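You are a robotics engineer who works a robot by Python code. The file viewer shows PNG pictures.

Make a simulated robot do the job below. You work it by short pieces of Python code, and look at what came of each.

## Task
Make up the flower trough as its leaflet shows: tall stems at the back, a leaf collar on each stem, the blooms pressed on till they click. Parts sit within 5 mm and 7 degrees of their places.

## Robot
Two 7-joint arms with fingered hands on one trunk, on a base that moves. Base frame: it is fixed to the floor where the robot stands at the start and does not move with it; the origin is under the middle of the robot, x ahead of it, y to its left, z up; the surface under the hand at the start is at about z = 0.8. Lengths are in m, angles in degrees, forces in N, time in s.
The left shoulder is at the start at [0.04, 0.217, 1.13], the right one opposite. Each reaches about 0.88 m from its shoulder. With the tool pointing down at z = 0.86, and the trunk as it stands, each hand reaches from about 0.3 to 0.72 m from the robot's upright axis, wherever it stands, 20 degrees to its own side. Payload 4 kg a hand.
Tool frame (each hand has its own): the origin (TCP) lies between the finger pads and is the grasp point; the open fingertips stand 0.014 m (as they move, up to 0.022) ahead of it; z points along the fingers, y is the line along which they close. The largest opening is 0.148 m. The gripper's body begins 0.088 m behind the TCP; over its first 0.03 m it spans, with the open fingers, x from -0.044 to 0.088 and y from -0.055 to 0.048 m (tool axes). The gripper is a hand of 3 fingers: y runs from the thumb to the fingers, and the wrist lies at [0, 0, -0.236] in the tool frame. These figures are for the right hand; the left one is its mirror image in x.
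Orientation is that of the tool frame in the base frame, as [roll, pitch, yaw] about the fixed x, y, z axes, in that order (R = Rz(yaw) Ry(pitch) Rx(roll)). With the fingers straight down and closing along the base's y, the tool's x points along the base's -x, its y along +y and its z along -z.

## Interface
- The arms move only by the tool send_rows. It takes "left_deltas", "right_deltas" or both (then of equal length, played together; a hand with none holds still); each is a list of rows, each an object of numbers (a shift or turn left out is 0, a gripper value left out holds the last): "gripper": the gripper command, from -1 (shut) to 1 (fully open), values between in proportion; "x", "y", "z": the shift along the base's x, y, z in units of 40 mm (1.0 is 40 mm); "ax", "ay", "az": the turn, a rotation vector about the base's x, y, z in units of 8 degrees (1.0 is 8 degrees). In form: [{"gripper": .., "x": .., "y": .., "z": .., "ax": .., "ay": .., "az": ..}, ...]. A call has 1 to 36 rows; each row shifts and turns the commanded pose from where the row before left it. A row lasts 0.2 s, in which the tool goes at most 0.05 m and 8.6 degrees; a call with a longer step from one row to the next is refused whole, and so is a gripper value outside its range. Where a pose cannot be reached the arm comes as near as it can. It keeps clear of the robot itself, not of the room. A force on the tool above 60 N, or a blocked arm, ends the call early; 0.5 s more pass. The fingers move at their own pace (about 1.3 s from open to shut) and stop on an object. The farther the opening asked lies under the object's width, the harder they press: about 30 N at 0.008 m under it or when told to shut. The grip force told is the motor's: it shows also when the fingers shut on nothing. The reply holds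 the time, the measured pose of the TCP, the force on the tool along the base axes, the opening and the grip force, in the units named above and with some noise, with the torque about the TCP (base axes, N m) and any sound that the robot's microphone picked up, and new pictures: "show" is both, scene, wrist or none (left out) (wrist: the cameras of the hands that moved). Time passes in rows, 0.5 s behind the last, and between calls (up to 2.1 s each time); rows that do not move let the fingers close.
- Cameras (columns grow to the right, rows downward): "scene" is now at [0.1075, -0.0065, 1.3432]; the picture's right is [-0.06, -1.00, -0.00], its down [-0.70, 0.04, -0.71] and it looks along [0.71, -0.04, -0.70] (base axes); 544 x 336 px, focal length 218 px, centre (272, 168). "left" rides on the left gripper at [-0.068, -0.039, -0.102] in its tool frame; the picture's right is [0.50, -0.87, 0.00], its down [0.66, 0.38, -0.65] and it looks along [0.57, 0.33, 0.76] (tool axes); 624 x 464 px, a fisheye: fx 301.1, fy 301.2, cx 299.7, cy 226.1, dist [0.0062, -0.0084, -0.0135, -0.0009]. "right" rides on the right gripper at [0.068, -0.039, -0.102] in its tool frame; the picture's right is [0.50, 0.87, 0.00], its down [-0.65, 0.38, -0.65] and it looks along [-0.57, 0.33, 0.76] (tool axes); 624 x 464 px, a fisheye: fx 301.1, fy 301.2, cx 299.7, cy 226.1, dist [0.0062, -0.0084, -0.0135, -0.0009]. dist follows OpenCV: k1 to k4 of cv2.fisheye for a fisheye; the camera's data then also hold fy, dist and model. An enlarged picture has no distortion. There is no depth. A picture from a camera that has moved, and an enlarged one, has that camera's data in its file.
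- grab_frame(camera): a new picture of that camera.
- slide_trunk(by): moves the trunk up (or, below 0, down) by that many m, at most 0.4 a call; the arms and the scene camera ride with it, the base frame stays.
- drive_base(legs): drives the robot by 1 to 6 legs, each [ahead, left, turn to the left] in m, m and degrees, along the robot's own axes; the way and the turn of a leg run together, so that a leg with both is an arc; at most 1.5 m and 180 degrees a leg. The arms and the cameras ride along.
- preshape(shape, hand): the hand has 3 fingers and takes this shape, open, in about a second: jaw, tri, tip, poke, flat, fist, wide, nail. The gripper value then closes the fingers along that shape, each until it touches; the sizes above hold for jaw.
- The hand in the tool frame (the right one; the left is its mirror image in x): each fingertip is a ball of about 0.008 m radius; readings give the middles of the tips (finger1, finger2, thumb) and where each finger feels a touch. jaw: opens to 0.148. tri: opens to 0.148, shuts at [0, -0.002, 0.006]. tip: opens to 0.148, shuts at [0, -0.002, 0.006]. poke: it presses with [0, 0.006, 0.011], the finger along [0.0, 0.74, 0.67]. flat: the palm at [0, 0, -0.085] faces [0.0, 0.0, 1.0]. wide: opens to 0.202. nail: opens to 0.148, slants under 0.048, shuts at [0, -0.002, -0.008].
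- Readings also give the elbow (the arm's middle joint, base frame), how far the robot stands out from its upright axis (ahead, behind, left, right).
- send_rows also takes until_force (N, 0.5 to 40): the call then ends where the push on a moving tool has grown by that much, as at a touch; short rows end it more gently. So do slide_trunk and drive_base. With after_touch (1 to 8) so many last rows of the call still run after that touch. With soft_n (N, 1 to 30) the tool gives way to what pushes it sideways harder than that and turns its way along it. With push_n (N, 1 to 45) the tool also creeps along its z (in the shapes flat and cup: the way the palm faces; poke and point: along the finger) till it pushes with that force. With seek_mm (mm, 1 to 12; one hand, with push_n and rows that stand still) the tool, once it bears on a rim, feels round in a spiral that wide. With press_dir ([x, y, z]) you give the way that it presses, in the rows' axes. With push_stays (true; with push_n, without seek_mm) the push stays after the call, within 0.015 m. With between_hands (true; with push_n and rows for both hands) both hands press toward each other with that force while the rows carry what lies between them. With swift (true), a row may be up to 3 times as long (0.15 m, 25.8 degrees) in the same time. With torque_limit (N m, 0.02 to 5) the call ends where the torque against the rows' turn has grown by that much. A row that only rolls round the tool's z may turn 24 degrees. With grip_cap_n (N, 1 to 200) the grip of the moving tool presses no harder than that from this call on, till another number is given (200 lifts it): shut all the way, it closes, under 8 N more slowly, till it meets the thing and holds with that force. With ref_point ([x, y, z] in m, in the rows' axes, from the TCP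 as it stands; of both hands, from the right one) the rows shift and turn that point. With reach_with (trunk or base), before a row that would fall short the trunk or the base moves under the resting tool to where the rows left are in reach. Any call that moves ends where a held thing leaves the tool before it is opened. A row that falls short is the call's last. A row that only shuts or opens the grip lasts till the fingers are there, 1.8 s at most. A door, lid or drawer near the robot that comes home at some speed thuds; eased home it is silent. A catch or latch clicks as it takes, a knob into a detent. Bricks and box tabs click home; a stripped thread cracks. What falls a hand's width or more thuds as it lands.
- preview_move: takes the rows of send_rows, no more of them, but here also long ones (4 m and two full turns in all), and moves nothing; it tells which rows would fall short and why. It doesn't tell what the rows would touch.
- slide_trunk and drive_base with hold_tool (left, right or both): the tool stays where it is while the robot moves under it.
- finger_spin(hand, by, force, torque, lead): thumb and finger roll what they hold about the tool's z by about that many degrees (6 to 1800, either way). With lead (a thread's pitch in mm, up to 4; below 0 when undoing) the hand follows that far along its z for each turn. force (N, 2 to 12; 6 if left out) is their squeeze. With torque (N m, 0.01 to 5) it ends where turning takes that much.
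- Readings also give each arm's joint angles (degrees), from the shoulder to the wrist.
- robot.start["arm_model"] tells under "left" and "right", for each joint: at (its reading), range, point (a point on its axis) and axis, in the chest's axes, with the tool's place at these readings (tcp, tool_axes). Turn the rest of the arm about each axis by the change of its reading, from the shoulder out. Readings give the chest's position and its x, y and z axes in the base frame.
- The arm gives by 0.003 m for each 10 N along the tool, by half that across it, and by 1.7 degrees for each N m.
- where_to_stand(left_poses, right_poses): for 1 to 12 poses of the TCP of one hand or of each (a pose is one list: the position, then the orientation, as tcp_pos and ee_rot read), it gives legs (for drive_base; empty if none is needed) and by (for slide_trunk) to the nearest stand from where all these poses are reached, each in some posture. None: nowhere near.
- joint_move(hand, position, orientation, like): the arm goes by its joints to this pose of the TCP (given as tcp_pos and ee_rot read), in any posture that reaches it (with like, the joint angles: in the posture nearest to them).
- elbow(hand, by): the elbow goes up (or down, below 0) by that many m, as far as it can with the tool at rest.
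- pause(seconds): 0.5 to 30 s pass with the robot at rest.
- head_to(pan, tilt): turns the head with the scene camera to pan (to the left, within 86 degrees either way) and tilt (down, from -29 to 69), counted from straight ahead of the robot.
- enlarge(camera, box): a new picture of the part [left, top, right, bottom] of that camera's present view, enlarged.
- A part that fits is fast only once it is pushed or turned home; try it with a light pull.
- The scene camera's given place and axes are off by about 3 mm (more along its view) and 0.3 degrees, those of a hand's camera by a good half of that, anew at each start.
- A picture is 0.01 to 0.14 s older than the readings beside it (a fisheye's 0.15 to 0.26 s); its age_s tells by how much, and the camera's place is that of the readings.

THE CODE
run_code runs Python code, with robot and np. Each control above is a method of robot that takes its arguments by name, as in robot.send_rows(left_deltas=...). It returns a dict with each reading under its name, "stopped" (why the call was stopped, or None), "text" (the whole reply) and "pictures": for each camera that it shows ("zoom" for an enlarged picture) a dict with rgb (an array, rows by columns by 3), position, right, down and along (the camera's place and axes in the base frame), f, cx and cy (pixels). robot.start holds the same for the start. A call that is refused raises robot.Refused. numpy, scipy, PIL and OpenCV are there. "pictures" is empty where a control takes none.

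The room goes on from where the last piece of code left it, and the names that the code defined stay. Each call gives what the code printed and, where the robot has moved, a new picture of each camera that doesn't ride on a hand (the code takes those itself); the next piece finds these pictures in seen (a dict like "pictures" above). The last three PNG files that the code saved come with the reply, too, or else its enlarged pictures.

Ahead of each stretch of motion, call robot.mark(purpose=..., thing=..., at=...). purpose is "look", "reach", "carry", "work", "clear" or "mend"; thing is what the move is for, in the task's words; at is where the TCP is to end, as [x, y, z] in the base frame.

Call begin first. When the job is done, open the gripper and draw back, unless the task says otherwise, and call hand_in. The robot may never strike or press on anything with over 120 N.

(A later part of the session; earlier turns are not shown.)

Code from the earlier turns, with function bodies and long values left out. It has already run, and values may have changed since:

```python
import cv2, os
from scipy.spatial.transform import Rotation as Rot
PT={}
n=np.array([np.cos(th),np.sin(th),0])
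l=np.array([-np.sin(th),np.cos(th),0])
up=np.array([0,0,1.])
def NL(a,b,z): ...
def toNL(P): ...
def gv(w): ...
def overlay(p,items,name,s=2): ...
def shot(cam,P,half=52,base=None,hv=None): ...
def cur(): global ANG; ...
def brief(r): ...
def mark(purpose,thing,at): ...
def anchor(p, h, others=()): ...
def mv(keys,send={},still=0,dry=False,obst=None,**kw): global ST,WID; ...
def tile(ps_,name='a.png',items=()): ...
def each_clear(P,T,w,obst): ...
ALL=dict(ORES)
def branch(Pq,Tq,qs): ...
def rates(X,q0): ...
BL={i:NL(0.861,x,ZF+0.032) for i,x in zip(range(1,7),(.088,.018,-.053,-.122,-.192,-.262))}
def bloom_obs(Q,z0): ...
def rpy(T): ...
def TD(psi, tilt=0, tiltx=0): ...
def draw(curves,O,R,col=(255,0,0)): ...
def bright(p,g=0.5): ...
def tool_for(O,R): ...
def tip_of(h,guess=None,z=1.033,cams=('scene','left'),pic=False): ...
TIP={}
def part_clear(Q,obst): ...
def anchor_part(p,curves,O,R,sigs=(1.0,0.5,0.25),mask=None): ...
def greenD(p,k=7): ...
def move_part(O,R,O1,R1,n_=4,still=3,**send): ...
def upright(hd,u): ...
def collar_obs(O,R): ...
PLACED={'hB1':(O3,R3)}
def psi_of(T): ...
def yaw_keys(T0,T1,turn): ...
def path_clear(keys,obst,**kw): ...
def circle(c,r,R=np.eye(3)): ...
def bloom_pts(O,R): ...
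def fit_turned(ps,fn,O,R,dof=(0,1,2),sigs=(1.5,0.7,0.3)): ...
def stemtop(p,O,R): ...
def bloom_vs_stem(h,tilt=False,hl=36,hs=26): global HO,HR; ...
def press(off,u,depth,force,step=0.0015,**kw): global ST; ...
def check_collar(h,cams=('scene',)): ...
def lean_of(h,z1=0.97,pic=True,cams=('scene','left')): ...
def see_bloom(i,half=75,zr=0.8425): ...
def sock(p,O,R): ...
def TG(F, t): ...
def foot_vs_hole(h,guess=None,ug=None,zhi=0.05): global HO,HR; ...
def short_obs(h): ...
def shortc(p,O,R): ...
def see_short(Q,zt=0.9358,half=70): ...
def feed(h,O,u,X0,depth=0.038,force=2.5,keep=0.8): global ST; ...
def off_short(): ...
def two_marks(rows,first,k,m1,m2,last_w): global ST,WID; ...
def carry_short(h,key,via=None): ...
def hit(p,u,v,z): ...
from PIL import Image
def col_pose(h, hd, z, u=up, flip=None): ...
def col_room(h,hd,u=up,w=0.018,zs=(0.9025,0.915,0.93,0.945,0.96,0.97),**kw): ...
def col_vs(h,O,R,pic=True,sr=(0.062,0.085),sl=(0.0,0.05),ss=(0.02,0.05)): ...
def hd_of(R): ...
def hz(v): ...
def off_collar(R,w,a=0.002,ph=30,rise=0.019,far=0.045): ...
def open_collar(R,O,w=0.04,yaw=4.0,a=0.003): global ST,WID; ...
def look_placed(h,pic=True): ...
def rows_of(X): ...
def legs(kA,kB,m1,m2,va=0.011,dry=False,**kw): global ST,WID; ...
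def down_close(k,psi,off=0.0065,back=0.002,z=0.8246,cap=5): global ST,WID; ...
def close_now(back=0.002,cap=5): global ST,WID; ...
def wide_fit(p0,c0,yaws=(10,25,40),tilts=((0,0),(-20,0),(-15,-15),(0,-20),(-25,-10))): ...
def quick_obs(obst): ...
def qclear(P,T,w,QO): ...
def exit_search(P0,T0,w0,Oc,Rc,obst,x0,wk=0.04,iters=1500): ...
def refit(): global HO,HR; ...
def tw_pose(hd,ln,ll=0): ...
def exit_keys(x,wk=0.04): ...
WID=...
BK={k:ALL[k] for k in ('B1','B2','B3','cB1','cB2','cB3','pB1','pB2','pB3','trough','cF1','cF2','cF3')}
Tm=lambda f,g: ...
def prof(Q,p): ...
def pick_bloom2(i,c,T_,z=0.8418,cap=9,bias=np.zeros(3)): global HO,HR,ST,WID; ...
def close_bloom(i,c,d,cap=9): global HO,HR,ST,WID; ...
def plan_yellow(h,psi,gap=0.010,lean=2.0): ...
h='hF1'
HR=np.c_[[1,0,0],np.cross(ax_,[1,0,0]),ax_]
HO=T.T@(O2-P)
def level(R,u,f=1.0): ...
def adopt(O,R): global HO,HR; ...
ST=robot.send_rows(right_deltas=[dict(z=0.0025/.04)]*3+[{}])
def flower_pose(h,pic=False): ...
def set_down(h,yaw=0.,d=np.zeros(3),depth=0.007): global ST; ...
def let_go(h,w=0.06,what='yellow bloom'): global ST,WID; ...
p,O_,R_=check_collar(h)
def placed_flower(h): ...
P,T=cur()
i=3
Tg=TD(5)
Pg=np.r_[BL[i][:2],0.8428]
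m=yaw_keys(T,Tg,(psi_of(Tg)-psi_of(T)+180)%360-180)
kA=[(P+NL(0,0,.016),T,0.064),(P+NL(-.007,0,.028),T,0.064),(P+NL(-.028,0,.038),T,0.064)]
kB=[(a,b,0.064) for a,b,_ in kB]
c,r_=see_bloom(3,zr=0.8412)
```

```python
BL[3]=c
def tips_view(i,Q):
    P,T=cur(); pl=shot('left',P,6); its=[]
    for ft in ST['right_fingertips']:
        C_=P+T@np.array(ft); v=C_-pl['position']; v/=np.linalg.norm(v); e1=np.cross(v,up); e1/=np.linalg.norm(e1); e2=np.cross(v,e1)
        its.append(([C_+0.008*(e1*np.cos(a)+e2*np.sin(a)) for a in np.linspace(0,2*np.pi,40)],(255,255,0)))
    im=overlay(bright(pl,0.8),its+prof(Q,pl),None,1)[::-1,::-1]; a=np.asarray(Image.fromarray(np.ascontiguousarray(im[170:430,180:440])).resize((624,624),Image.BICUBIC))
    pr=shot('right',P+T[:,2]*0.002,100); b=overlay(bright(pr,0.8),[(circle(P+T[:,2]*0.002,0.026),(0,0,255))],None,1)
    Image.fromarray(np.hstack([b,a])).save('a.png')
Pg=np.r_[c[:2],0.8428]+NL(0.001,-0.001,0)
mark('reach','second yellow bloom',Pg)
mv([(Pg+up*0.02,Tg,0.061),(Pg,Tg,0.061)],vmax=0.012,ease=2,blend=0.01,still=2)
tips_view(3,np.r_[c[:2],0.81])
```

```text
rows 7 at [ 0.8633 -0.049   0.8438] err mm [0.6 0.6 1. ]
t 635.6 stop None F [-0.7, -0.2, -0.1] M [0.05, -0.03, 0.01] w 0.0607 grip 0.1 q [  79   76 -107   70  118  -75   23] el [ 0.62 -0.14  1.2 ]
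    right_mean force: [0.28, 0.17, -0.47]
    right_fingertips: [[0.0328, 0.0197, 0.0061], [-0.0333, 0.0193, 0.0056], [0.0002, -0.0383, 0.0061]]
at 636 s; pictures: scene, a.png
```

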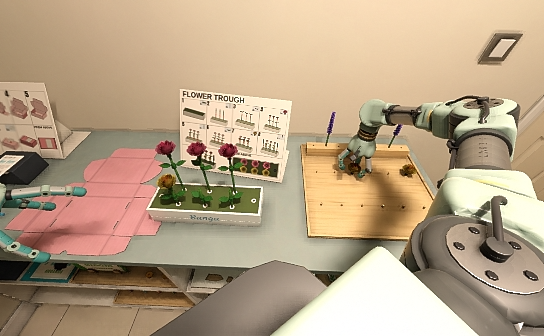

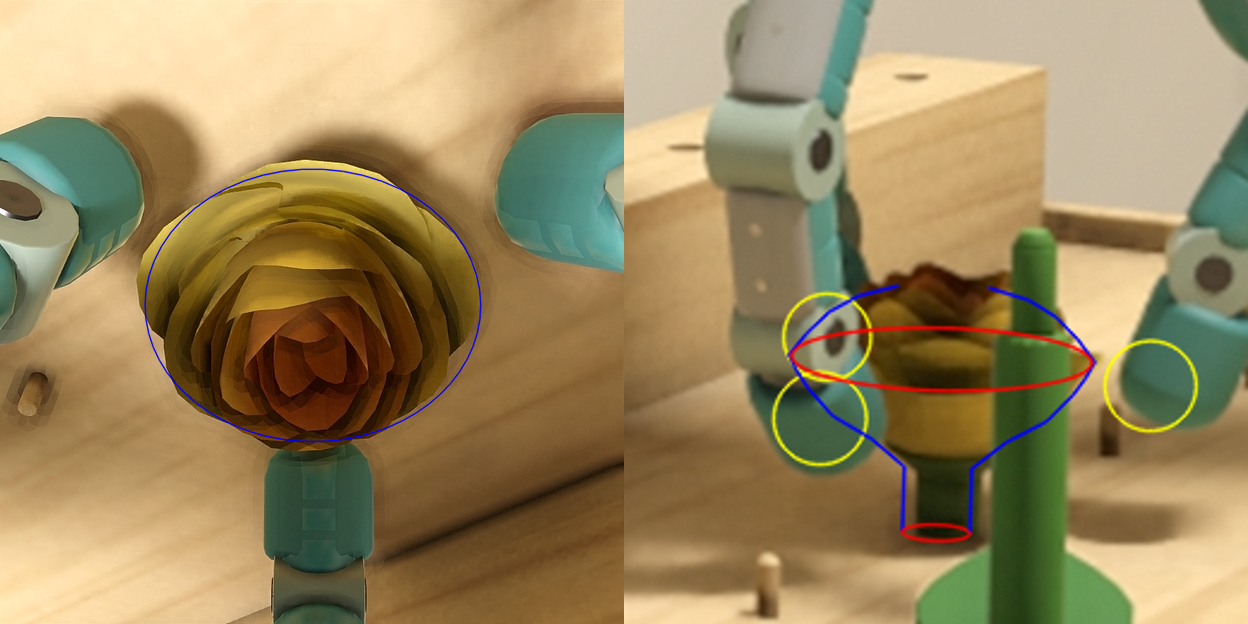

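```python
P,T=cur()
close_bloom(3,BL[3],T@np.array([-0.002,-0.0004,0.0003]))
P,T=cur(); mark('carry','yellow bloom onto the middle short stem',P+up*0.06)
mv([(P+up*0.06,T)],vmax=0.016,ease=2,still=2)
P,T=cur(); O=P+T@HO
tile([shot('right',P,100),bright(shot('left',O+up*0.02,6),0.7),bright(shot('scene',O+up*0.02,12),0.7)],items=[([O],(255,0,0)),([O,O+up*.045],(0,0,255))])
```

```text
t 637.3 stop None F [-0.3, 1.3, 0.1] M [0.02, -0.01, -0.01] w 0.0458 grip 9.0 q [  79   77 -107   69  119  -75   22] el [ 0.62 -0.14  1.2 ]
    right_mean force: [0.2, 0.01, -0.14]
    right_fingertips: [[0.0266, 0.0157, 0.0069], [-0.0265, 0.0146, 0.0061], [-0.0003, -0.0306, 0.0061]]
    right_touch: [[0.0237, 0.0118, 0.0051], [-0.0213, 0.0128, 0.0061], [-0.0006, -0.0247, 0.0044]]
[ 0.8624 -0.0502  0.8447]
rows 7 at [ 0.8633 -0.0496  0.9017] err mm [ 1.   0.7 -3. ]
t 638.8 stop None F [-0.1, 0.5, -0.3] M [0.05, -0.02, -0.01] w 0.046 grip 9.0 q [  86   80 -103   74  120  -87   29] el [ 0.61 -0.16  1.22]
    right_mean force: [0.22, 0.17, 0.0]
    right_fingertips: [[0.0266, 0.0157, 0.0069], [-0.0265, 0.0146, 0.0061], [-0.0003, -0.0306, 0.0061]]
    right_touch: [[0.0228, 0.012, 0.0046], [-0.0214, 0.0129, 0.0049], [-0.0019, -0.0254, 0.0042]]
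at 639 s; pictures: scene, a.png
```

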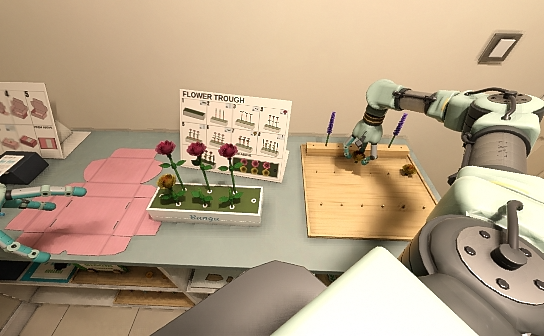

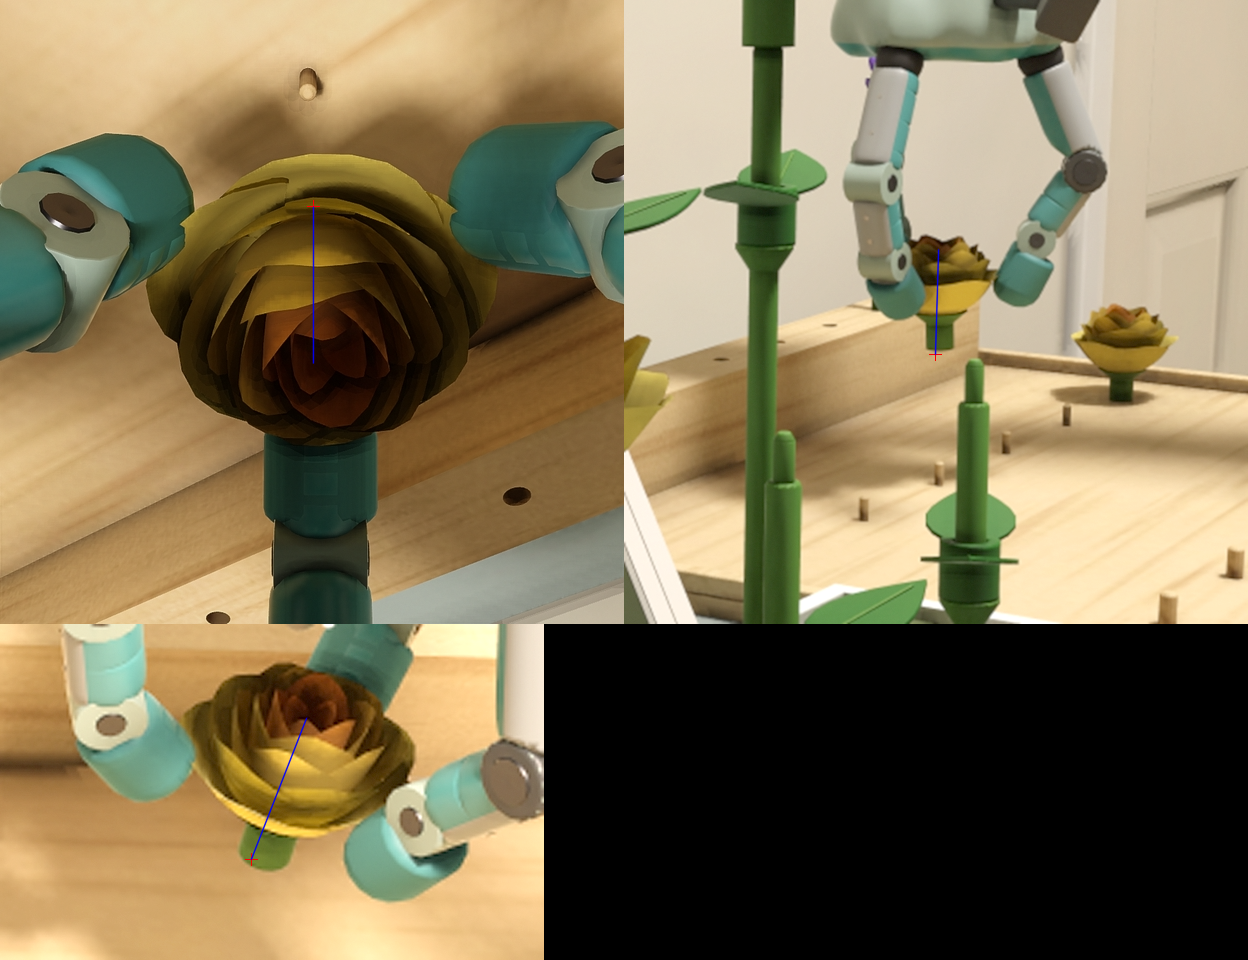

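```python
HO=np.array([0,-0.001,0.033]); h='hF2'; TIP[h]=tip_of(h,z=PT[h][2]+0.0895,pic=False); Tp,u=TIP[h]
def plan_yellow(h,psi,gap=0.010,lean=2.0,lift=True):
    Tp,u=TIP[h]; P,T=cur(); ut=u+NL(-np.radians(lean),0,0); ut/=np.linalg.norm(ut)
    Pt,Tt=tool_for(Tp+u*gap,upright(psi+90,ut)); turn=(psi_of(Tt)-psi_of(T)+180)%360-180; m=yaw_keys(T,Tt,turn); lt=toNL(Pt)[1]; lp=toNL(P)[1]
    keys=([(P+up*0.025,T),(P+up*0.06,T)] if lift else [(P+up*0.02,T)])+[(NL(.76,min(lp+.1,.16),.985),m(.3)),(NL(.62,.26,1.02),m(.75))]+([(NL(.597,lt-.06,1.018),m(.97))] if lt>.42 else [(NL(.60,lt-.05,1.018),m(.97))])+[(Pt+NL(-.045,-.008,.006),Tt),(Pt+NL(-.02,0,.002),Tt),(Pt,Tt)]
    X=path_clear(keys,ALL,blend=0.02,vmax=0.036); Q,rt,e=rates(X,ST['right_joint angles']); print(Q[-1].round(),round(e,4),'q4',Q[:,3].max().round(),'q7',Q[:,6].max().round(),[part_clear(bloom_pts(x[0]+x[1]@HO,x[1]@HR),ALL) for x in X[1::2]])
    print('down:',{k:v for k,v in each_clear(Pt-u*(gap+.0095),Tt,0.048,ALL).items() if v<30},'open:',{k:v for k,v in each_clear(Pt-u*(gap+.0095),Tt,0.06,ALL).items() if v<30})
    return keys,Pt,Tt
for psi in (-24,-28,-32): keys,Pt,Tt=plan_yellow(h,psi,lift=False)
```

```text
[('scene', 'r3.50', 'sc1.11', 'w1.00', [-0.0, -0.0]), ('left', 'r3.45', 'sc1.15', 'w1.00', [-0.0, -0.0])]
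hF2 tip [0.6489 0.4662 0.9578] lean [ 0.07 -0.5 ] shifts [array([ 0.3, -0.1,  0.2]), array([ 0.5,  0.3, -0.5])]
21 rows {'B1': (30.6, 21), 'B2': (33.6, 21), 'B3': (32.0, 21), 'cB1': (29.0, 21), 'cB2': (12.9, 21), 'cB3': (14.4, 21), 'pB1': (9.0, 21), 'pB2': (14.9, 21), 'pB3': (10.1, 21), 'F2': (35.0, 20), 'pF1': (26.5, 20)}
[  98.   22. -101.   90.  125.  -98.  136.] 0.0 q4 128.0 q7 147.0 [(70, 'floor'), (101, 'floor'), (129, 'floor'), (140, 'pegs'), (147, 'tray'), (127, 'cB3'), (98, 'pB3'), (64, 'pB3'), (50, 'F3'), (30, 'F2'), (8, 'F2')]
down: {'B1': 28.8, 'cB1': 24.5, 'cB2': 8.7, 'cB3': 12.0, 'pB1': 17.7, 'pB2': 6.7, 'pB3': 18.8, 'F2': 23.1, 'pF1': 16.5} open: {'B1': 26.7, 'B3': 28.2, 'cB1': 19.0, 'cB2': 8.3, 'cB3': 7.3, 'pB1': 16.0, 'pB2': 6.7, 'pB3': 17.1, 'F2': 28.2, 'pF1': 13.9}
21 rows {'B1': (30.7, 21), 'B2': (31.0, 21), 'B3': (33.0, 21), 'cB1': (28.4, 21), 'cB2': (15.0, 21), 'cB3': (15.5, 21), 'pB1': (9.1, 21), 'pB2': (11.5, 21), 'pB3': (11.2, 21), 'F2': (34.7, 20), 'pF1': (28.2, 20)}
[  98.   22. -101.   90.  125.  -98.  140.] 0.0 q4 128.0 q7 150.0 [(70, 'floor'), (101, 'floor'), (129, 'floor'), (140, 'pegs'), (147, 'tray'), (127, 'cB3'), (98, 'pB3'), (64, 'pB3'), (50, 'F3'), (30, 'F2'), (8, 'F2')]
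down: {'B1': 28.9, 'cB1': 24.1, 'cB2': 11.9, 'cB3': 13.3, 'pB1': 17.8, 'pB2': 6.8, 'pB3': 19.7, 'F2': 22.9, 'pF1': 19.2} open: {'B1': 26.8, 'B3': 29.4, 'cB1': 18.2, 'cB2': 12.0, 'cB3': 9.1, 'pB1': 16.0, 'pB2': 6.8, 'pB3': 18.0, 'F2': 28.1, 'pF1': 17.1}
21 rows {'B1': (31.4, 21), 'B2': (28.2, 21), 'B3': (34.6, 21), 'cB1': (28.3, 21), 'cB2': (17.2, 21), 'cB3': (17.2, 21), 'pB1': (9.7, 21), 'pB2': (8.1, 21), 'pB3': (12.8, 21), 'F2': (34.4, 20), 'pF1': (30.1, 20)}
[  98.   22. -102.   90.  126.  -98.  143.] 0.0 q4 128.0 q7 154.0 [(70, 'floor'), (101, 'floor'), (129, 'floor'), (140, 'pegs'), (147, 'tray'), (127, 'cB3'), (98, 'pB3'), (64, 'pB3'), (50, 'F3'), (30, 'F2'), (8, 'F2')]
down: {'B1': 29.6, 'B2': 28.3, 'cB1': 24.0, 'cB2': 15.2, 'cB3': 15.3, 'pB1': 18.2, 'pB2': 7.0, 'pB3': 21.0, 'F2': 22.8, 'pF1': 22.0} open: {'B1': 27.5, 'B2': 29.0, 'cB1': 18.0, 'cB2': 14.7, 'cB3': 11.3, 'pB1': 16.5, 'pB2': 7.1, 'pB3': 19.4, 'F2': 27.9, 'pF1': 20.5}
at 639 s; pictures: 3010_zoom.png, 3012_zoom.png
```

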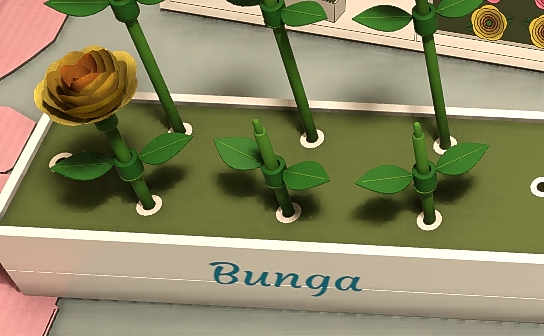

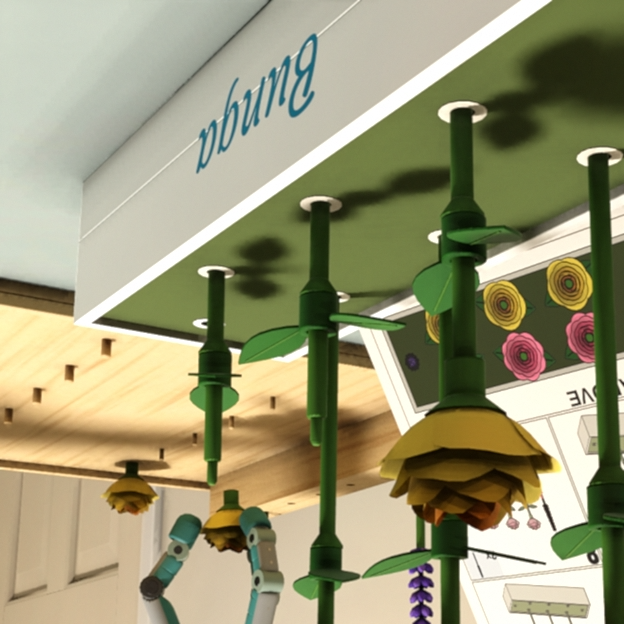

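```python
keys,Pt,Tt=plan_yellow(h,-27,gap=0.009,lift=False)
mark('carry','yellow bloom onto the middle short stem',Pt)
mv(keys,blend=0.02,vmax=0.036,still=3)
O2,R2,off,Tn=bloom_vs_stem(h,tilt=True,hl=30); print('axis in tool',(cur()[1].T@R2[:,2]).round(3))
```

```text
21 rows {'B1': (30.3, 21), 'B2': (31.7, 21), 'B3': (32.4, 21), 'cB1': (28.1, 21), 'cB2': (14.4, 21), 'cB3': (14.6, 21), 'pB1': (9.5, 21), 'pB2': (12.3, 21), 'pB3': (11.3, 21), 'F2': (33.9, 20), 'pF1': (27.0, 20)}
[  98.   22. -101.   90.  125.  -98.  139.] 0.0 q4 128.0 q7 149.0 [(70, 'floor'), (101, 'floor'), (129, 'floor'), (140, 'pegs'), (147, 'tray'), (127, 'cB3'), (98, 'pB3'), (64, 'F3'), (50, 'F3'), (30, 'F2'), (8, 'F2')]
down: {'B1': 28.8, 'cB1': 24.2, 'cB2': 11.1, 'cB3': 12.9, 'pB1': 17.8, 'pB2': 6.8, 'pB3': 19.4, 'F2': 23.0, 'pF1': 18.5} open: {'B1': 26.7, 'B3': 29.1, 'cB1': 18.3, 'cB2': 11.1, 'cB3': 8.6, 'pB1': 16.0, 'pB2': 6.8, 'pB3': 17.7, 'F2': 28.1, 'pF1': 16.3}
rows 24 at [0.6496 0.4635 1.0015] err mm [ 0.7 -2.3  1.7]
t 644.4 stop None F [0.5, -1.2, 0.4] M [0.0, 0.01, -0.01] w 0.0454 grip 8.3 q [ 102   23 -106   92  126  -93  138] el [0.67 0.19 1.29]
    right_mean force: [-0.06, 0.0, -0.23]
    right_fingertips: [[0.0266, 0.0157, 0.0069], [-0.0265, 0.0146, 0.0061], [-0.0003, -0.0306, 0.0061]]
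    right_touch: [[0.0227, 0.0117, 0.0049], [-0.0212, 0.0135, 0.0057], [-0.0007, -0.0251, 0.0038]]
   shifts [array([-0. , -0.3,  1.5]), array([2.4, 0.3, 2.3])]
tip [0.6511 0.4674 0.9578] sc 0.75 socket [0.6481 0.4655 0.969 ] sc 0.96 in tool [ 1.5 -2.8 32.4] tilt vs stem (n,l) [0.2 0.1] 
   stem axis minus socket (n,l) mm [3.13 1.9  0.  ] gap 11.2
axis in tool [ 0.005  0.041 -0.999]
at 644 s; pictures: scene, a.png
```

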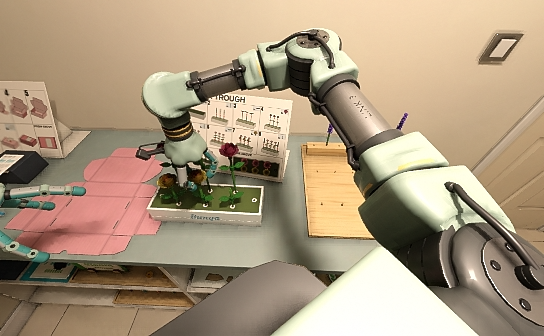

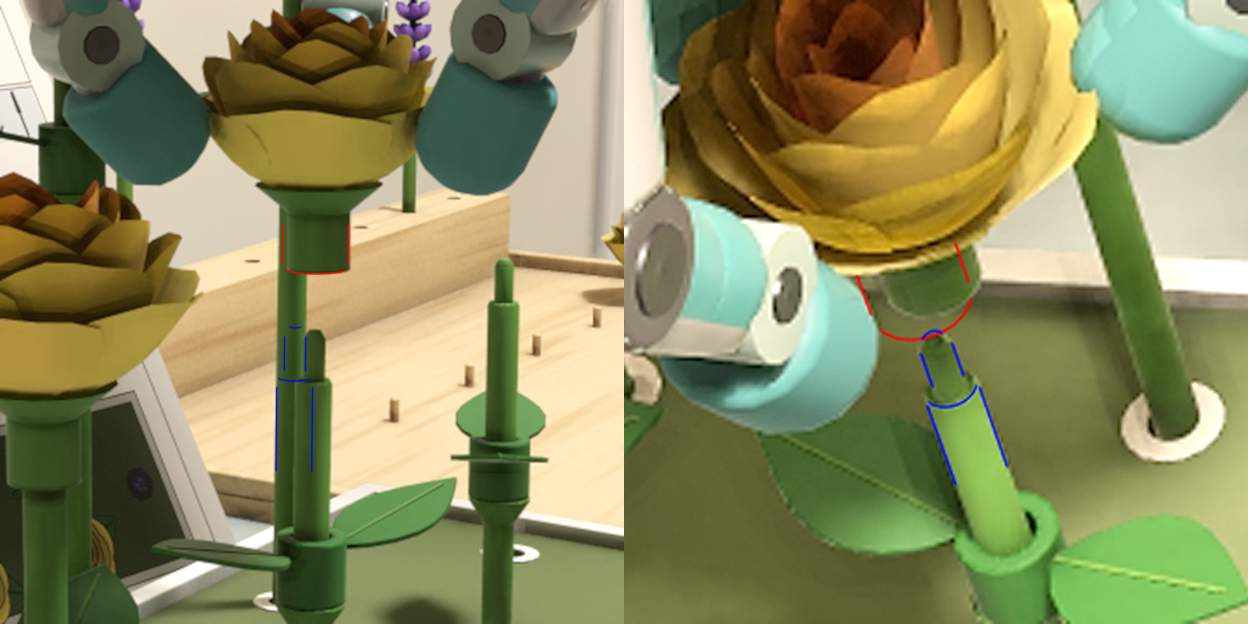

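```python
def bloom_vs2(h,O,R,tilt=True,hl=30,hs=26,dl=np.zeros(3)):
    P,T=cur(); Tp,u=TIP[h]; c=(O+Tp)/2-up*0.004; ps=[shot('left',c,hl),shot('scene',c,hs)]; Rn=upright(0,u)
    ps[0]=dict(ps[0]); ps[0]['position']=ps[0]['position']+dl
    ps=[anchor_part(p,stemtop(p,Tp,Rn),Tp,Rn,sigs=(0.6,0.3),mask=greenD(p,9)) for p in ps]; print('   shifts',[(toNL(p['shift'])*1e3).round(1) for p in ps])
    best=None
    for d in (np.zeros(3),NL(.0015,-.002,0),NL(-.0015,.002,0)):
        r=fit_turned(ps,sock,O+d,R,sigs=(1.0,0.4,0.25))
        if best is None or r[2]>best[2]: best=r
    O2,R2,sc2=best
    if tilt: O2,R2,sc2=fit_turned(ps,sock,O2,R2,dof=(0,1,2,3,4),sigs=(0.4,0.25))
    off=Tp+u*(O2[2]-Tp[2])/u[2]-O2
    print('socket',toNL(O2),'sc %.2f'%sc2,'in tool',(T.T@(O2-P)*1e3).round(1),'tilt vs stem (n,l)',np.degrees(toNL(R2[:,2]-u)[:2]).round(1),'\n   stem axis minus socket (n,l) mm',(toNL(off)*1e3).round(2),'gap',round((O2[2]-Tp[2])*1e3,1))
    ims=[overlay(bright(p,0.7),draw(sock(p,O2,R2),O2,R2)+draw(stemtop(p,Tp,Rn),Tp,Rn,(0,0,255)),None,1) for p in ps]
    Image.fromarray(np.hstack([ims[0][::-1,::-1],cv2.resize(ims[1][:,104:440],(624,624),interpolation=cv2.INTER_CUBIC)])).save('a.png')
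    return O2,R2,off
P,T=cur()
O2,R2,off=bloom_vs2(h,Tp+u*0.011+NL(.0008,-.0014,0),T@HR,dl=NL(.0012,.0006,-0.0005))
```

```text
   shifts [array([-0.2, -0.7,  2.4]), array([0.9, 0.5, 1. ])]
socket [0.6497 0.4643 0.9689] sc 0.91 in tool [ 0.5 -1.1 32.6] tilt vs stem (n,l) [ 2.  -1.7] 
   stem axis minus socket (n,l) mm [-0.71  1.79  0.  ] gap 11.1
at 644 s; pictures: a.png
```

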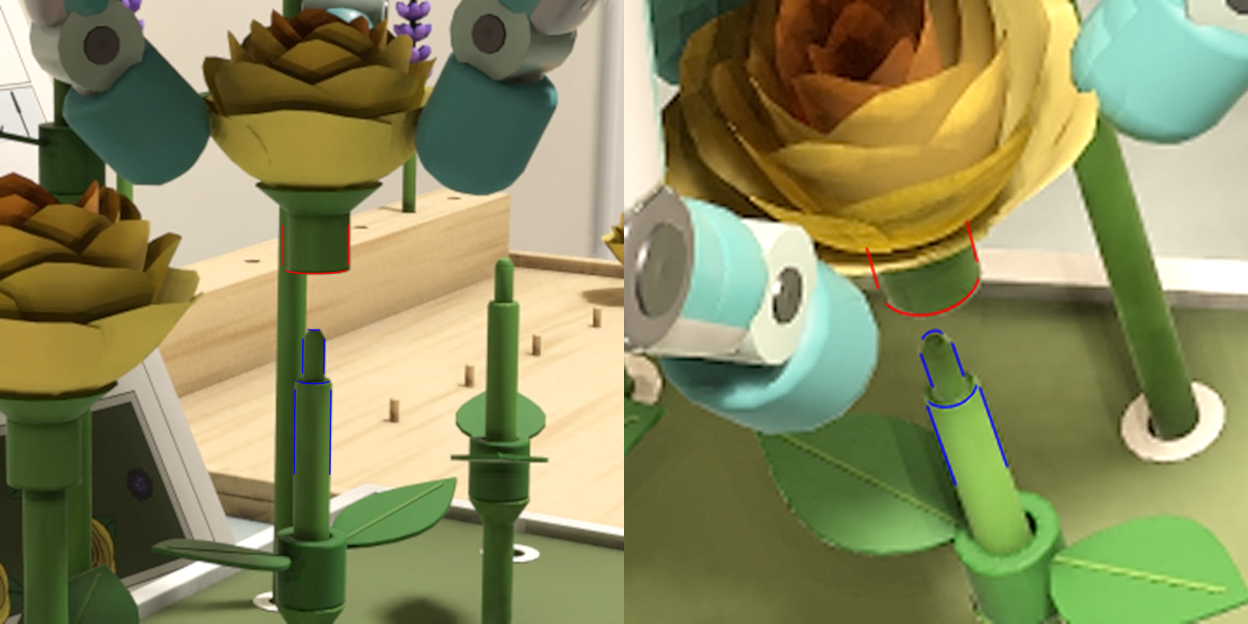

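```python
adopt(O2,R2); mark('carry','yellow bloom onto the middle short stem',cur()[0]+off-u*0.007)
move_part(O2,R2,O2+off*0.8-u*0.007,level(R2,u,0.4),n_=3,still=3)
O2,R2,off=bloom_vs2(h,Tp+u*0.004,cur()[1]@HR,dl=NL(.0012,.0006,0.001))
```

```text
at [0.6485 0.4657 0.9946] err mm [0.1 0.3 0. ] deg [ 0.    0.21 -0.03]
t 645.7 stop None F [0.5, -0.6, -0.3] M [-0.02, 0.01, 0.02] w 0.0454 grip 8.6 q [ 101   22 -107   92  126  -93  138] el [0.67 0.19 1.29]
    right_mean force: [-0.24, 0.06, 0.03]
    right_fingertips: [[0.0266, 0.0157, 0.0069], [-0.0265, 0.0146, 0.0061], [-0.0003, -0.0306, 0.0061]]
    right_touch: [[0.0229, 0.0116, 0.0045], [-0.0211, 0.0128, 0.0062], [-0.0009, -0.0242, 0.0031]]
   shifts [array([-0.3, -0.4,  0.9]), array([0.9, 0.4, 0.9])]
socket [0.6485 0.4663 0.9615] sc 0.84 in tool [ 0.7 -1.5 33. ] tilt vs stem (n,l) [ 1.9 -1.6] 
   stem axis minus socket (n,l) mm [ 0.39 -0.18  0.  ] gap 3.7
at 646 s; pictures: scene, a.png
```

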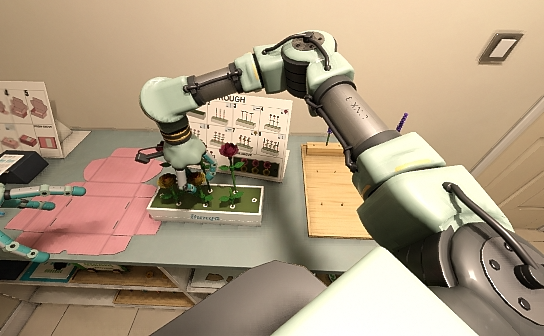

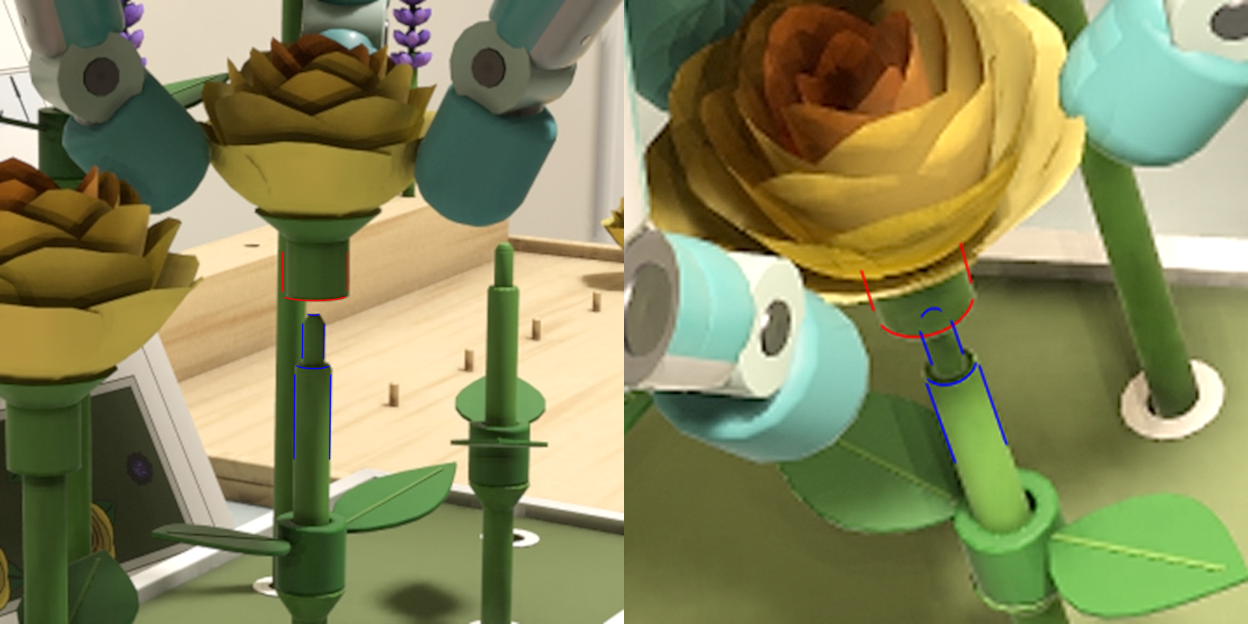

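```python
adopt(O2,R2)
def press_and_pull(h,off,u,depth=0.0168):
    global ST
    mark('work','press the yellow bloom on till it clicks',cur()[0]-u*0.013)
    press(off*0.85,u,depth,7.0); snapped='snap' in ST['text']
    pA=shot('left',PT[h]+up*0.06,50)
    if not snapped: tile([bright(pA,0.7),shot('scene',TIP[h][0],26)]); return False
    mark('work','light pull on the yellow bloom',cur()[0]+up*0.007)
    P0,_=cur(); ST=robot.send_rows(right_deltas=[dict(z=0.0025/.04)]*3+[{}]); P1,_=cur(); print('pulled mm',(toNL(P1-P0)*1e3).round(2)); brief(ST)
    pB=shot('left',PT[h]+up*0.06,50)
    Image.fromarray(np.hstack([np.asarray(bright(p,0.7)['rgb'])[::-1,::-1][:,120:520] for p in (pA,pB)])).save('a.png'); return True
press_and_pull(h,off,u)
```

```text
moved mm [  0.28  -0.15 -15.81] z 0.9788
t 648.4 stop None F [0.3, -0.2, 4.3] M [-0.04, -0.07, 0.0] w 0.0454 grip 9.5 q [ 100   22 -107   92  124  -92  138] el [0.67 0.19 1.28]
    right_fingertips: [[0.0272, 0.0156, 0.005], [-0.0265, 0.0146, 0.0061], [-0.0003, -0.0306, 0.0061]]
    right_touch: [[0.0228, 0.0122, 0.0051], [-0.0215, 0.0134, 0.0049], [-0.0013, -0.0257, 0.0036]]
    heard: snap
pulled mm [-0.88  0.16  5.15]
t 649.4 stop None F [0.7, 0.6, -0.6] M [0.0, -0.09, 0.0] w 0.0454 grip 8.6 q [ 100   22 -107   92  124  -92  138] el [0.67 0.19 1.28]
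    right_fingertips: [[0.0272, 0.0156, 0.005], [-0.0265, 0.0146, 0.0061], [-0.0003, -0.0306, 0.0061]]
    right_touch: [[0.0225, 0.0119, 0.0047], [-0.021, 0.0125, 0.0052], [-0.0007, -0.025, 0.0043]]
at 649 s; pictures: scene, a.png
```

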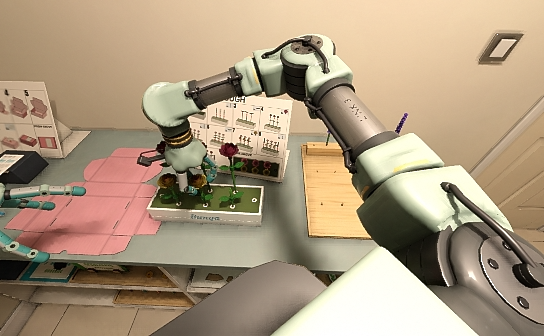

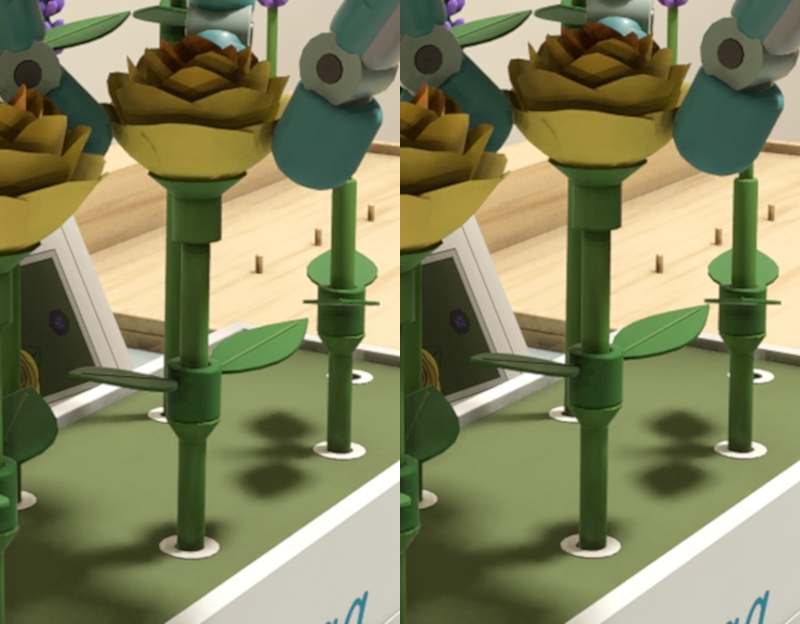

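```python
mark('work','seat the flower in its hole again',cur()[0]-up*0.004)
set_down(h,-2.0,depth=0.006)
let_go(h,0.062); Os=flower_pose(h,True); p,O_,R_=check_collar(h)
placed_flower(h)
for psi in (-25,0,25,60):
    for t in (0,4,8,12):
        v=hz(BL[6]-np.array(ST['right_elbow'])); Tg=Rot.from_rotvec(-np.cross(up,hz(n*0.8-l*0.6))*t,degrees=True).as_matrix()@TD(psi); q,e=branch(np.r_[BL[6][:2],0.843],Tg,[75,90,-105,50,115,-70,20]); print(psi,t,q.round(),round(e,4))
print(robot.where_to_stand(right_poses=[[*np.r_[BL[6][:2],0.843].tolist(),*[float(v) for v in rpy(TD(0))]]])['text'])
```

```text
True [1.0, -0.3, 0.3] [0.6492 0.4657 0.9801]
t 652.6 stop None F [0.1, -0.3, -0.6] M [-0.02, 0.0, 0.0] w 0.0622 grip 0.1 q [ 100   21 -108   92  124  -92  140] el [0.67 0.19 1.28]
    right_mean force: [0.16, -0.14, 0.53]
    right_fingertips: [[0.0327, 0.0186, 0.0062], [-0.0344, 0.0205, 0.0057], [-0.0009, -0.0379, 0.0053]]
hF2 socket over hole (n,l,z) mm [-0.2 -0.3 79.2] lean about [-0.1 -0.2] sc 0.79
hF2 collar [0.6484 0.4663 0.9031] heading 49.3 sc 0.76
-25 0 [  59.   69. -105.   11.  157.  -85.    1.] 0.0029
-25 4 [  66.   78. -108.   33.  143.  -72.    8.] 0.0001
-25 8 [  70.   83. -109.   44.  132.  -64.   14.] 0.0001
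-25 12 [  71.   86. -109.   53.  122.  -58.   21.] 0.0
0 0 [  59.   69. -105.   11.  157.  -85.  -24.] 0.0029
0 4 [  66.   79. -108.   33.  143.  -72.  -17.] 0.0002
0 8 [  69.   83. -109.   44.  132.  -64.  -11.] 0.0001
0 12 [  71.   86. -109.   53.  122.  -58.   -4.] 0.0
25 0 [  59.   70. -104.   11.  156.  -85.  -49.] 0.0029
25 4 [  66.   78. -107.   33.  142.  -72.  -42.] 0.0001
25 8 [  69.   83. -108.   44.  132.  -64.  -36.] 0.0001
25 12 [  70.   86. -109.   53.  122.  -58.  -29.] 0.0001
60 0 [  59.   70. -103.   11.  155.  -85.  -84.] 0.0029
60 4 [  65.   79. -107.   33.  142.  -72.  -77.] 0.0001
60 8 [  69.   83. -108.   44.  132.  -64.  -71.] 0.0001
60 12 [  70.   86. -109.   53.  122.  -58.  -64.] 0.0001
legs: [[-0.075, -0.15, 0.0], [0.0, 0.0, 15.0]]
by: -0.1
at 653 s; pictures: scene, a.png
```

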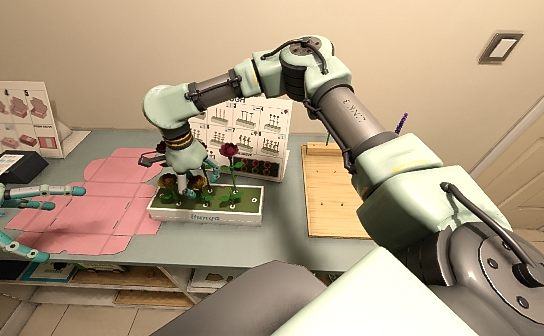

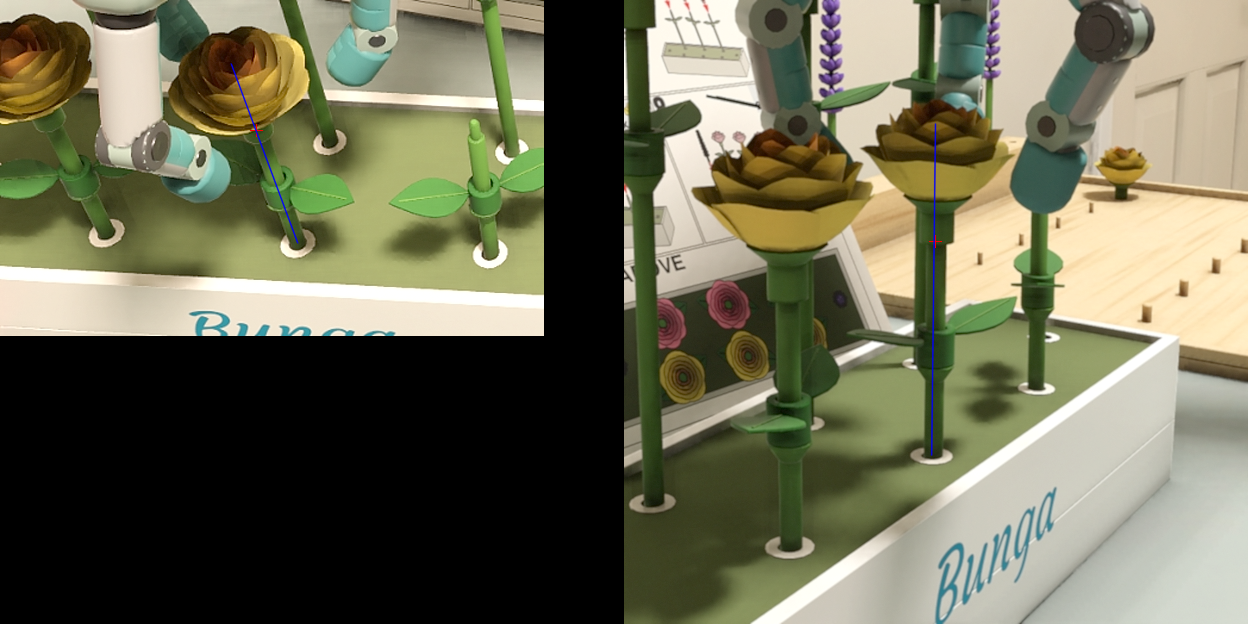

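```python
PLACED[h]=(O_,R_); ALL['cF2']=collar_obs(O_,R_)
P,T=cur(); i=6; Tg=TD(-35,3.5); BL[6]=NL(.862,-.2595,.8412); Pg=np.r_[BL[i][:2],0.8435]; m=yaw_keys(T,Tg,(psi_of(Tg)-psi_of(T)+180)%360-180)
print(toNL(-Tg[:,2]))
kA=[(P+NL(0,0,.016),T,0.064),(P+NL(-.008,0,.028),T,0.064),(P+NL(-.03,0,.038),T,0.064)]
kB=[(NL(.595,.44,1.025),m(.03),0.064),(NL(.61,.27,1.03),m(.2),0.064),(NL(.73,.0,.98),m(.6),0.064),(Pg+NL(-.03,.04,.075),Tg,0.064),(Pg+up*0.055,Tg,0.064),(Pg+up*0.043,Tg,0.064)]
legs(kA,kB,('clear','yellow bloom on the middle short stem'),('reach','third yellow bloom'),dry=True,vmax=0.04,blend=0.025,ease=3)
print({a:b for a,b in each_clear(Pg,Tg,0.062,ALL).items() if b<30},branch(Pg,Tg,[70,80,-105,40,135,-70,20]))
```

```text
[-0.0592  0.0148  0.9981]
5 23 {'cB1': (19.1, 1), 'cB2': (14.7, 1), 'cB3': (9.0, 1), 'pB1': (9.4, 2), 'pB2': (6.8, 0), 'pB3': (12.7, 2), 'pF1': (16.2, 0), 'pF2': (2.0, 0)}
[  99.   81. -142.   38.  148.  -74.   19.] q4max 132.0 [ 9.  7.  8. 14. 15.  8. 14.] 0.0001
every row is in reach
right fingertips at the last pose, as now bent (base frame): [[0.748, -0.534, 0.882], [0.71, -0.59, 0.882], [0.682, -0.529, 0.879]]
{'floor': 16.5, 'b6': 1.6} (array([  64.0224,   77.9741, -105.1632,   30.6857,  144.9362,  -73.4589,   16.5582]), np.float64(8.621247319648389e-05))
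at 653 s; pictures: scene
```

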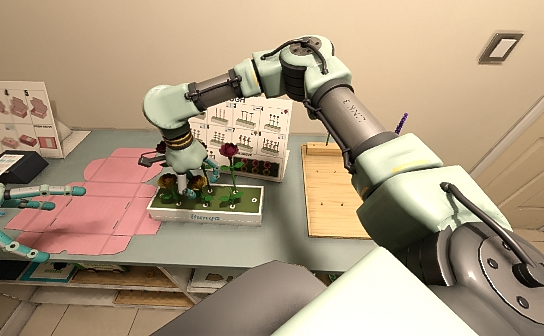

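```python
legs(kA,kB,('clear','yellow bloom on the middle short stem'),('reach','third yellow bloom'),vmax=0.04,blend=0.025,ease=3)
print(ST['chest position'])
flower_pose('hF2'); check_collar('hF2')
for hh in ('hB1','hB2','hB3'): lean_of(hh,pic=False); check_collar(hh)
c,r_=see_bloom(6,zr=0.8412)
```

```text
5 23 {'cB1': (19.1, 1), 'cB2': (14.7, 1), 'cB3': (9.0, 1), 'pB1': (9.4, 2), 'pB2': (6.8, 0), 'pB3': (12.7, 2), 'pF1': (16.2, 0), 'pF2': (2.0, 0)}
[  99.   81. -142.   38.  148.  -74.   19.] q4max 132.0 [ 9.  7.  8. 14. 15.  8. 14.] 0.0001
every row is in reach
right fingertips at the last pose, as now bent (base frame): [[0.748, -0.534, 0.882], [0.71, -0.59, 0.882], [0.682, -0.529, 0.879]]
t 660.1 stop None F [-1.0, 0.5, -0.3] M [-0.02, -0.03, 0.03] w 0.0634 grip 0.0 q [  94   85 -125   43  136  -78   26] el [ 0.59 -0.18  1.21]
    right_mean force: [0.06, -0.12, -0.15]
    right_fingertips: [[0.0338, 0.0206, 0.0066], [-0.0344, 0.0205, 0.0057], [0.0005, -0.039, 0.0054]]
at [ 0.8618 -0.2589  0.8888]
[0.2401, 0.1495, 1.225]
hF2 socket over hole (n,l,z) mm [ 0.2 -0.5 77.4] lean about [ 0.1 -0.3] sc 0.85
hF2 collar [0.6485 0.4662 0.9031] heading 49.2 sc 0.95
hB1 lean (n,l) deg [ 0.01 -0.54] offset at hole [-0.5 -0.4  0. ]
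hB1 collar [0.7048 0.5494 0.9794] heading 87.9 sc 1.36
hB2 lean (n,l) deg [ 0.17 -0.35] offset at hole [ 0.4 -0.5  0. ]
hB2 collar [0.7034 0.4643 0.9796] heading 47.1 sc 1.04
hB3 lean (n,l) deg [-0.   -0.78] offset at hole [-0.  -0.4  0. ]
hB3 collar [0.702  0.3786 0.9788] heading 89.6 sc 1.23
bloom 6 [ 0.8617 -0.261   0.8412] r 26.9 rms 0.52 in tool [-2.1 -2.3 47.6]
at 660 s; pictures: scene, a.png
```

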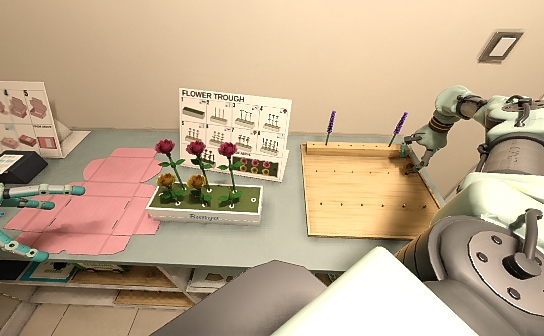

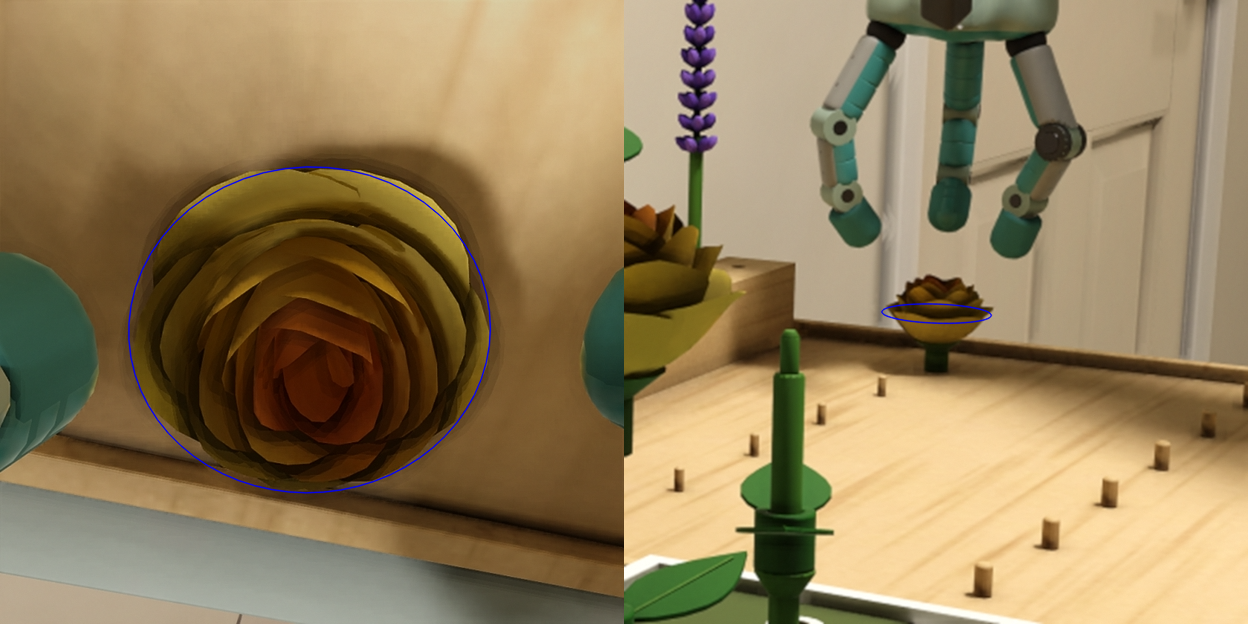

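```python
BL[6]=c
Pg=np.r_[c[:2],0.8458]+hz(Tg[:,0])*-0.0016+hz(Tg[:,1])*0.0002
mark('reach','third yellow bloom',Pg)
mv([(Pg+up*0.02,Tg,0.063),(Pg,Tg,0.063)],vmax=0.012,ease=2,blend=0.01,still=2)
tips_view(6,np.r_[c[:2],0.81])
```

```text
rows 7 at [ 0.8619 -0.2617  0.8452] err mm [ 0.5  0.9 -0.6]
t 661.7 stop None F [-0.1, 0.0, 0.1] M [0.0, 0.0, 0.01] w 0.0634 grip 0.0 q [  73   80 -116   36  145  -71   18] el [ 0.6  -0.16  1.19]
    right_mean force: [0.4, -0.21, 0.15]
    right_fingertips: [[0.0338, 0.0206, 0.0066], [-0.0344, 0.0205, 0.0057], [0.0005, -0.039, 0.0054]]
at 662 s; pictures: scene, a.png
```

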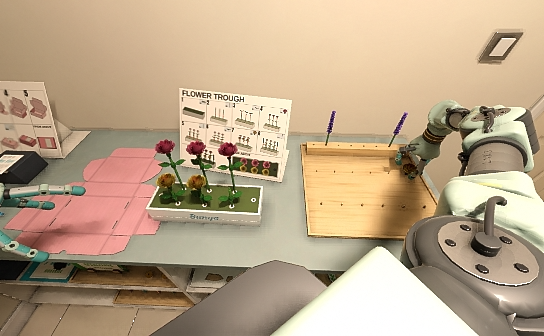

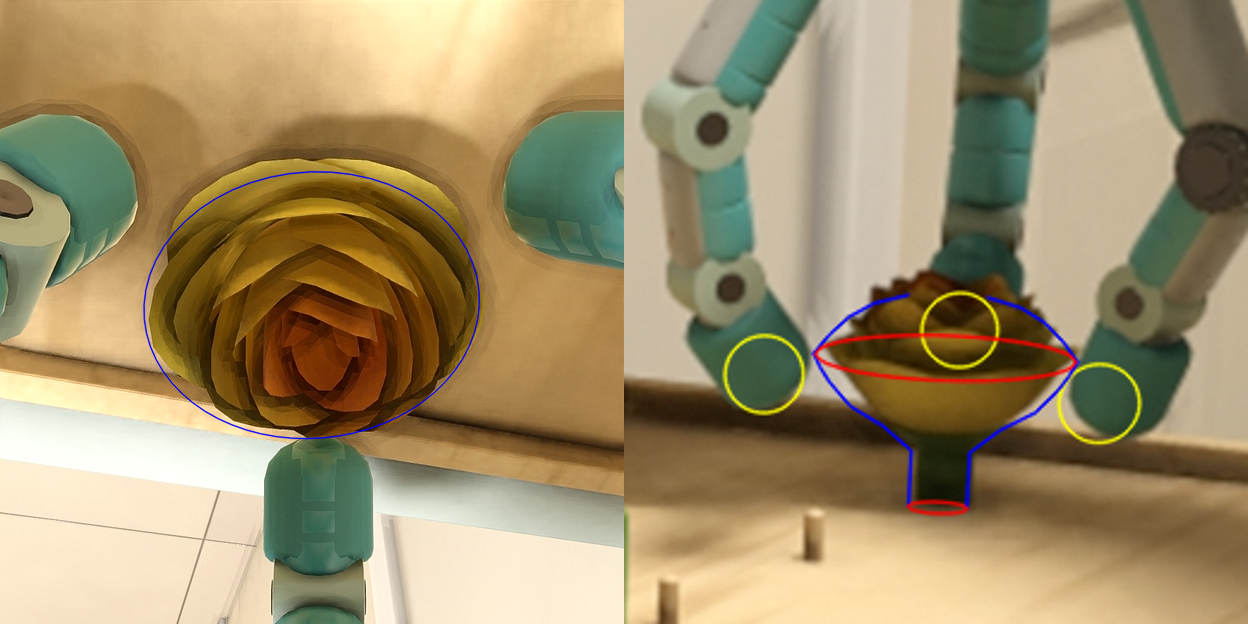

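```python
P,T=cur()
close_bloom(6,BL[6],up*-0.0014)
P,T=cur(); mark('carry','yellow bloom onto the right short stem',P+up*0.05)
mv([(P+up*0.02,T),(P+up*0.05+NL(-.005,.005,0),T)],vmax=0.016,ease=2,blend=0.01,still=2)
P,T=cur(); O=P+T@HO
tile([shot('right',P,100),bright(shot('left',O+up*0.02,6),0.7),bright(shot('scene',O+up*0.02,12),0.7)],items=[([O],(255,0,0)),([O,O+up*.045],(0,0,255))])
```

```text
t 663.5 stop None F [-0.8, -0.6, -0.3] M [0.03, 0.0, 0.01] w 0.0473 grip 9.0 q [  73   80 -116   35  146  -71   17] el [ 0.6  -0.16  1.19]
    right_mean force: [0.43, -0.34, -0.06]
    right_fingertips: [[0.027, 0.0147, 0.0052], [-0.025, 0.0144, 0.0051], [0.0001, -0.031, 0.0043]]
    right_touch: [[0.0212, 0.0122, 0.0049], [-0.0198, 0.0115, 0.005], [0.0001, -0.026, 0.005]]
[ 0.8631 -0.2624  0.8439]
rows 7 at [ 0.8582 -0.2563  0.8944] err mm [0.1 1.1 0.5]
t 665.0 stop None F [-0.2, -0.8, 0.3] M [0.03, 0.0, 0.0] w 0.0473 grip 8.8 q [  86   87 -112   47  130  -80   30] el [ 0.58 -0.19  1.21]
    right_mean force: [-0.04, -0.19, 0.56]
    right_fingertips: [[0.027, 0.0147, 0.0052], [-0.025, 0.0144, 0.0051], [0.0001, -0.031, 0.0043]]
    right_touch: [[0.0223, 0.012, 0.0047], [-0.0199, 0.0121, 0.0051], [0.0006, -0.0257, 0.0044]]
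at 665 s; pictures: scene, a.png
```

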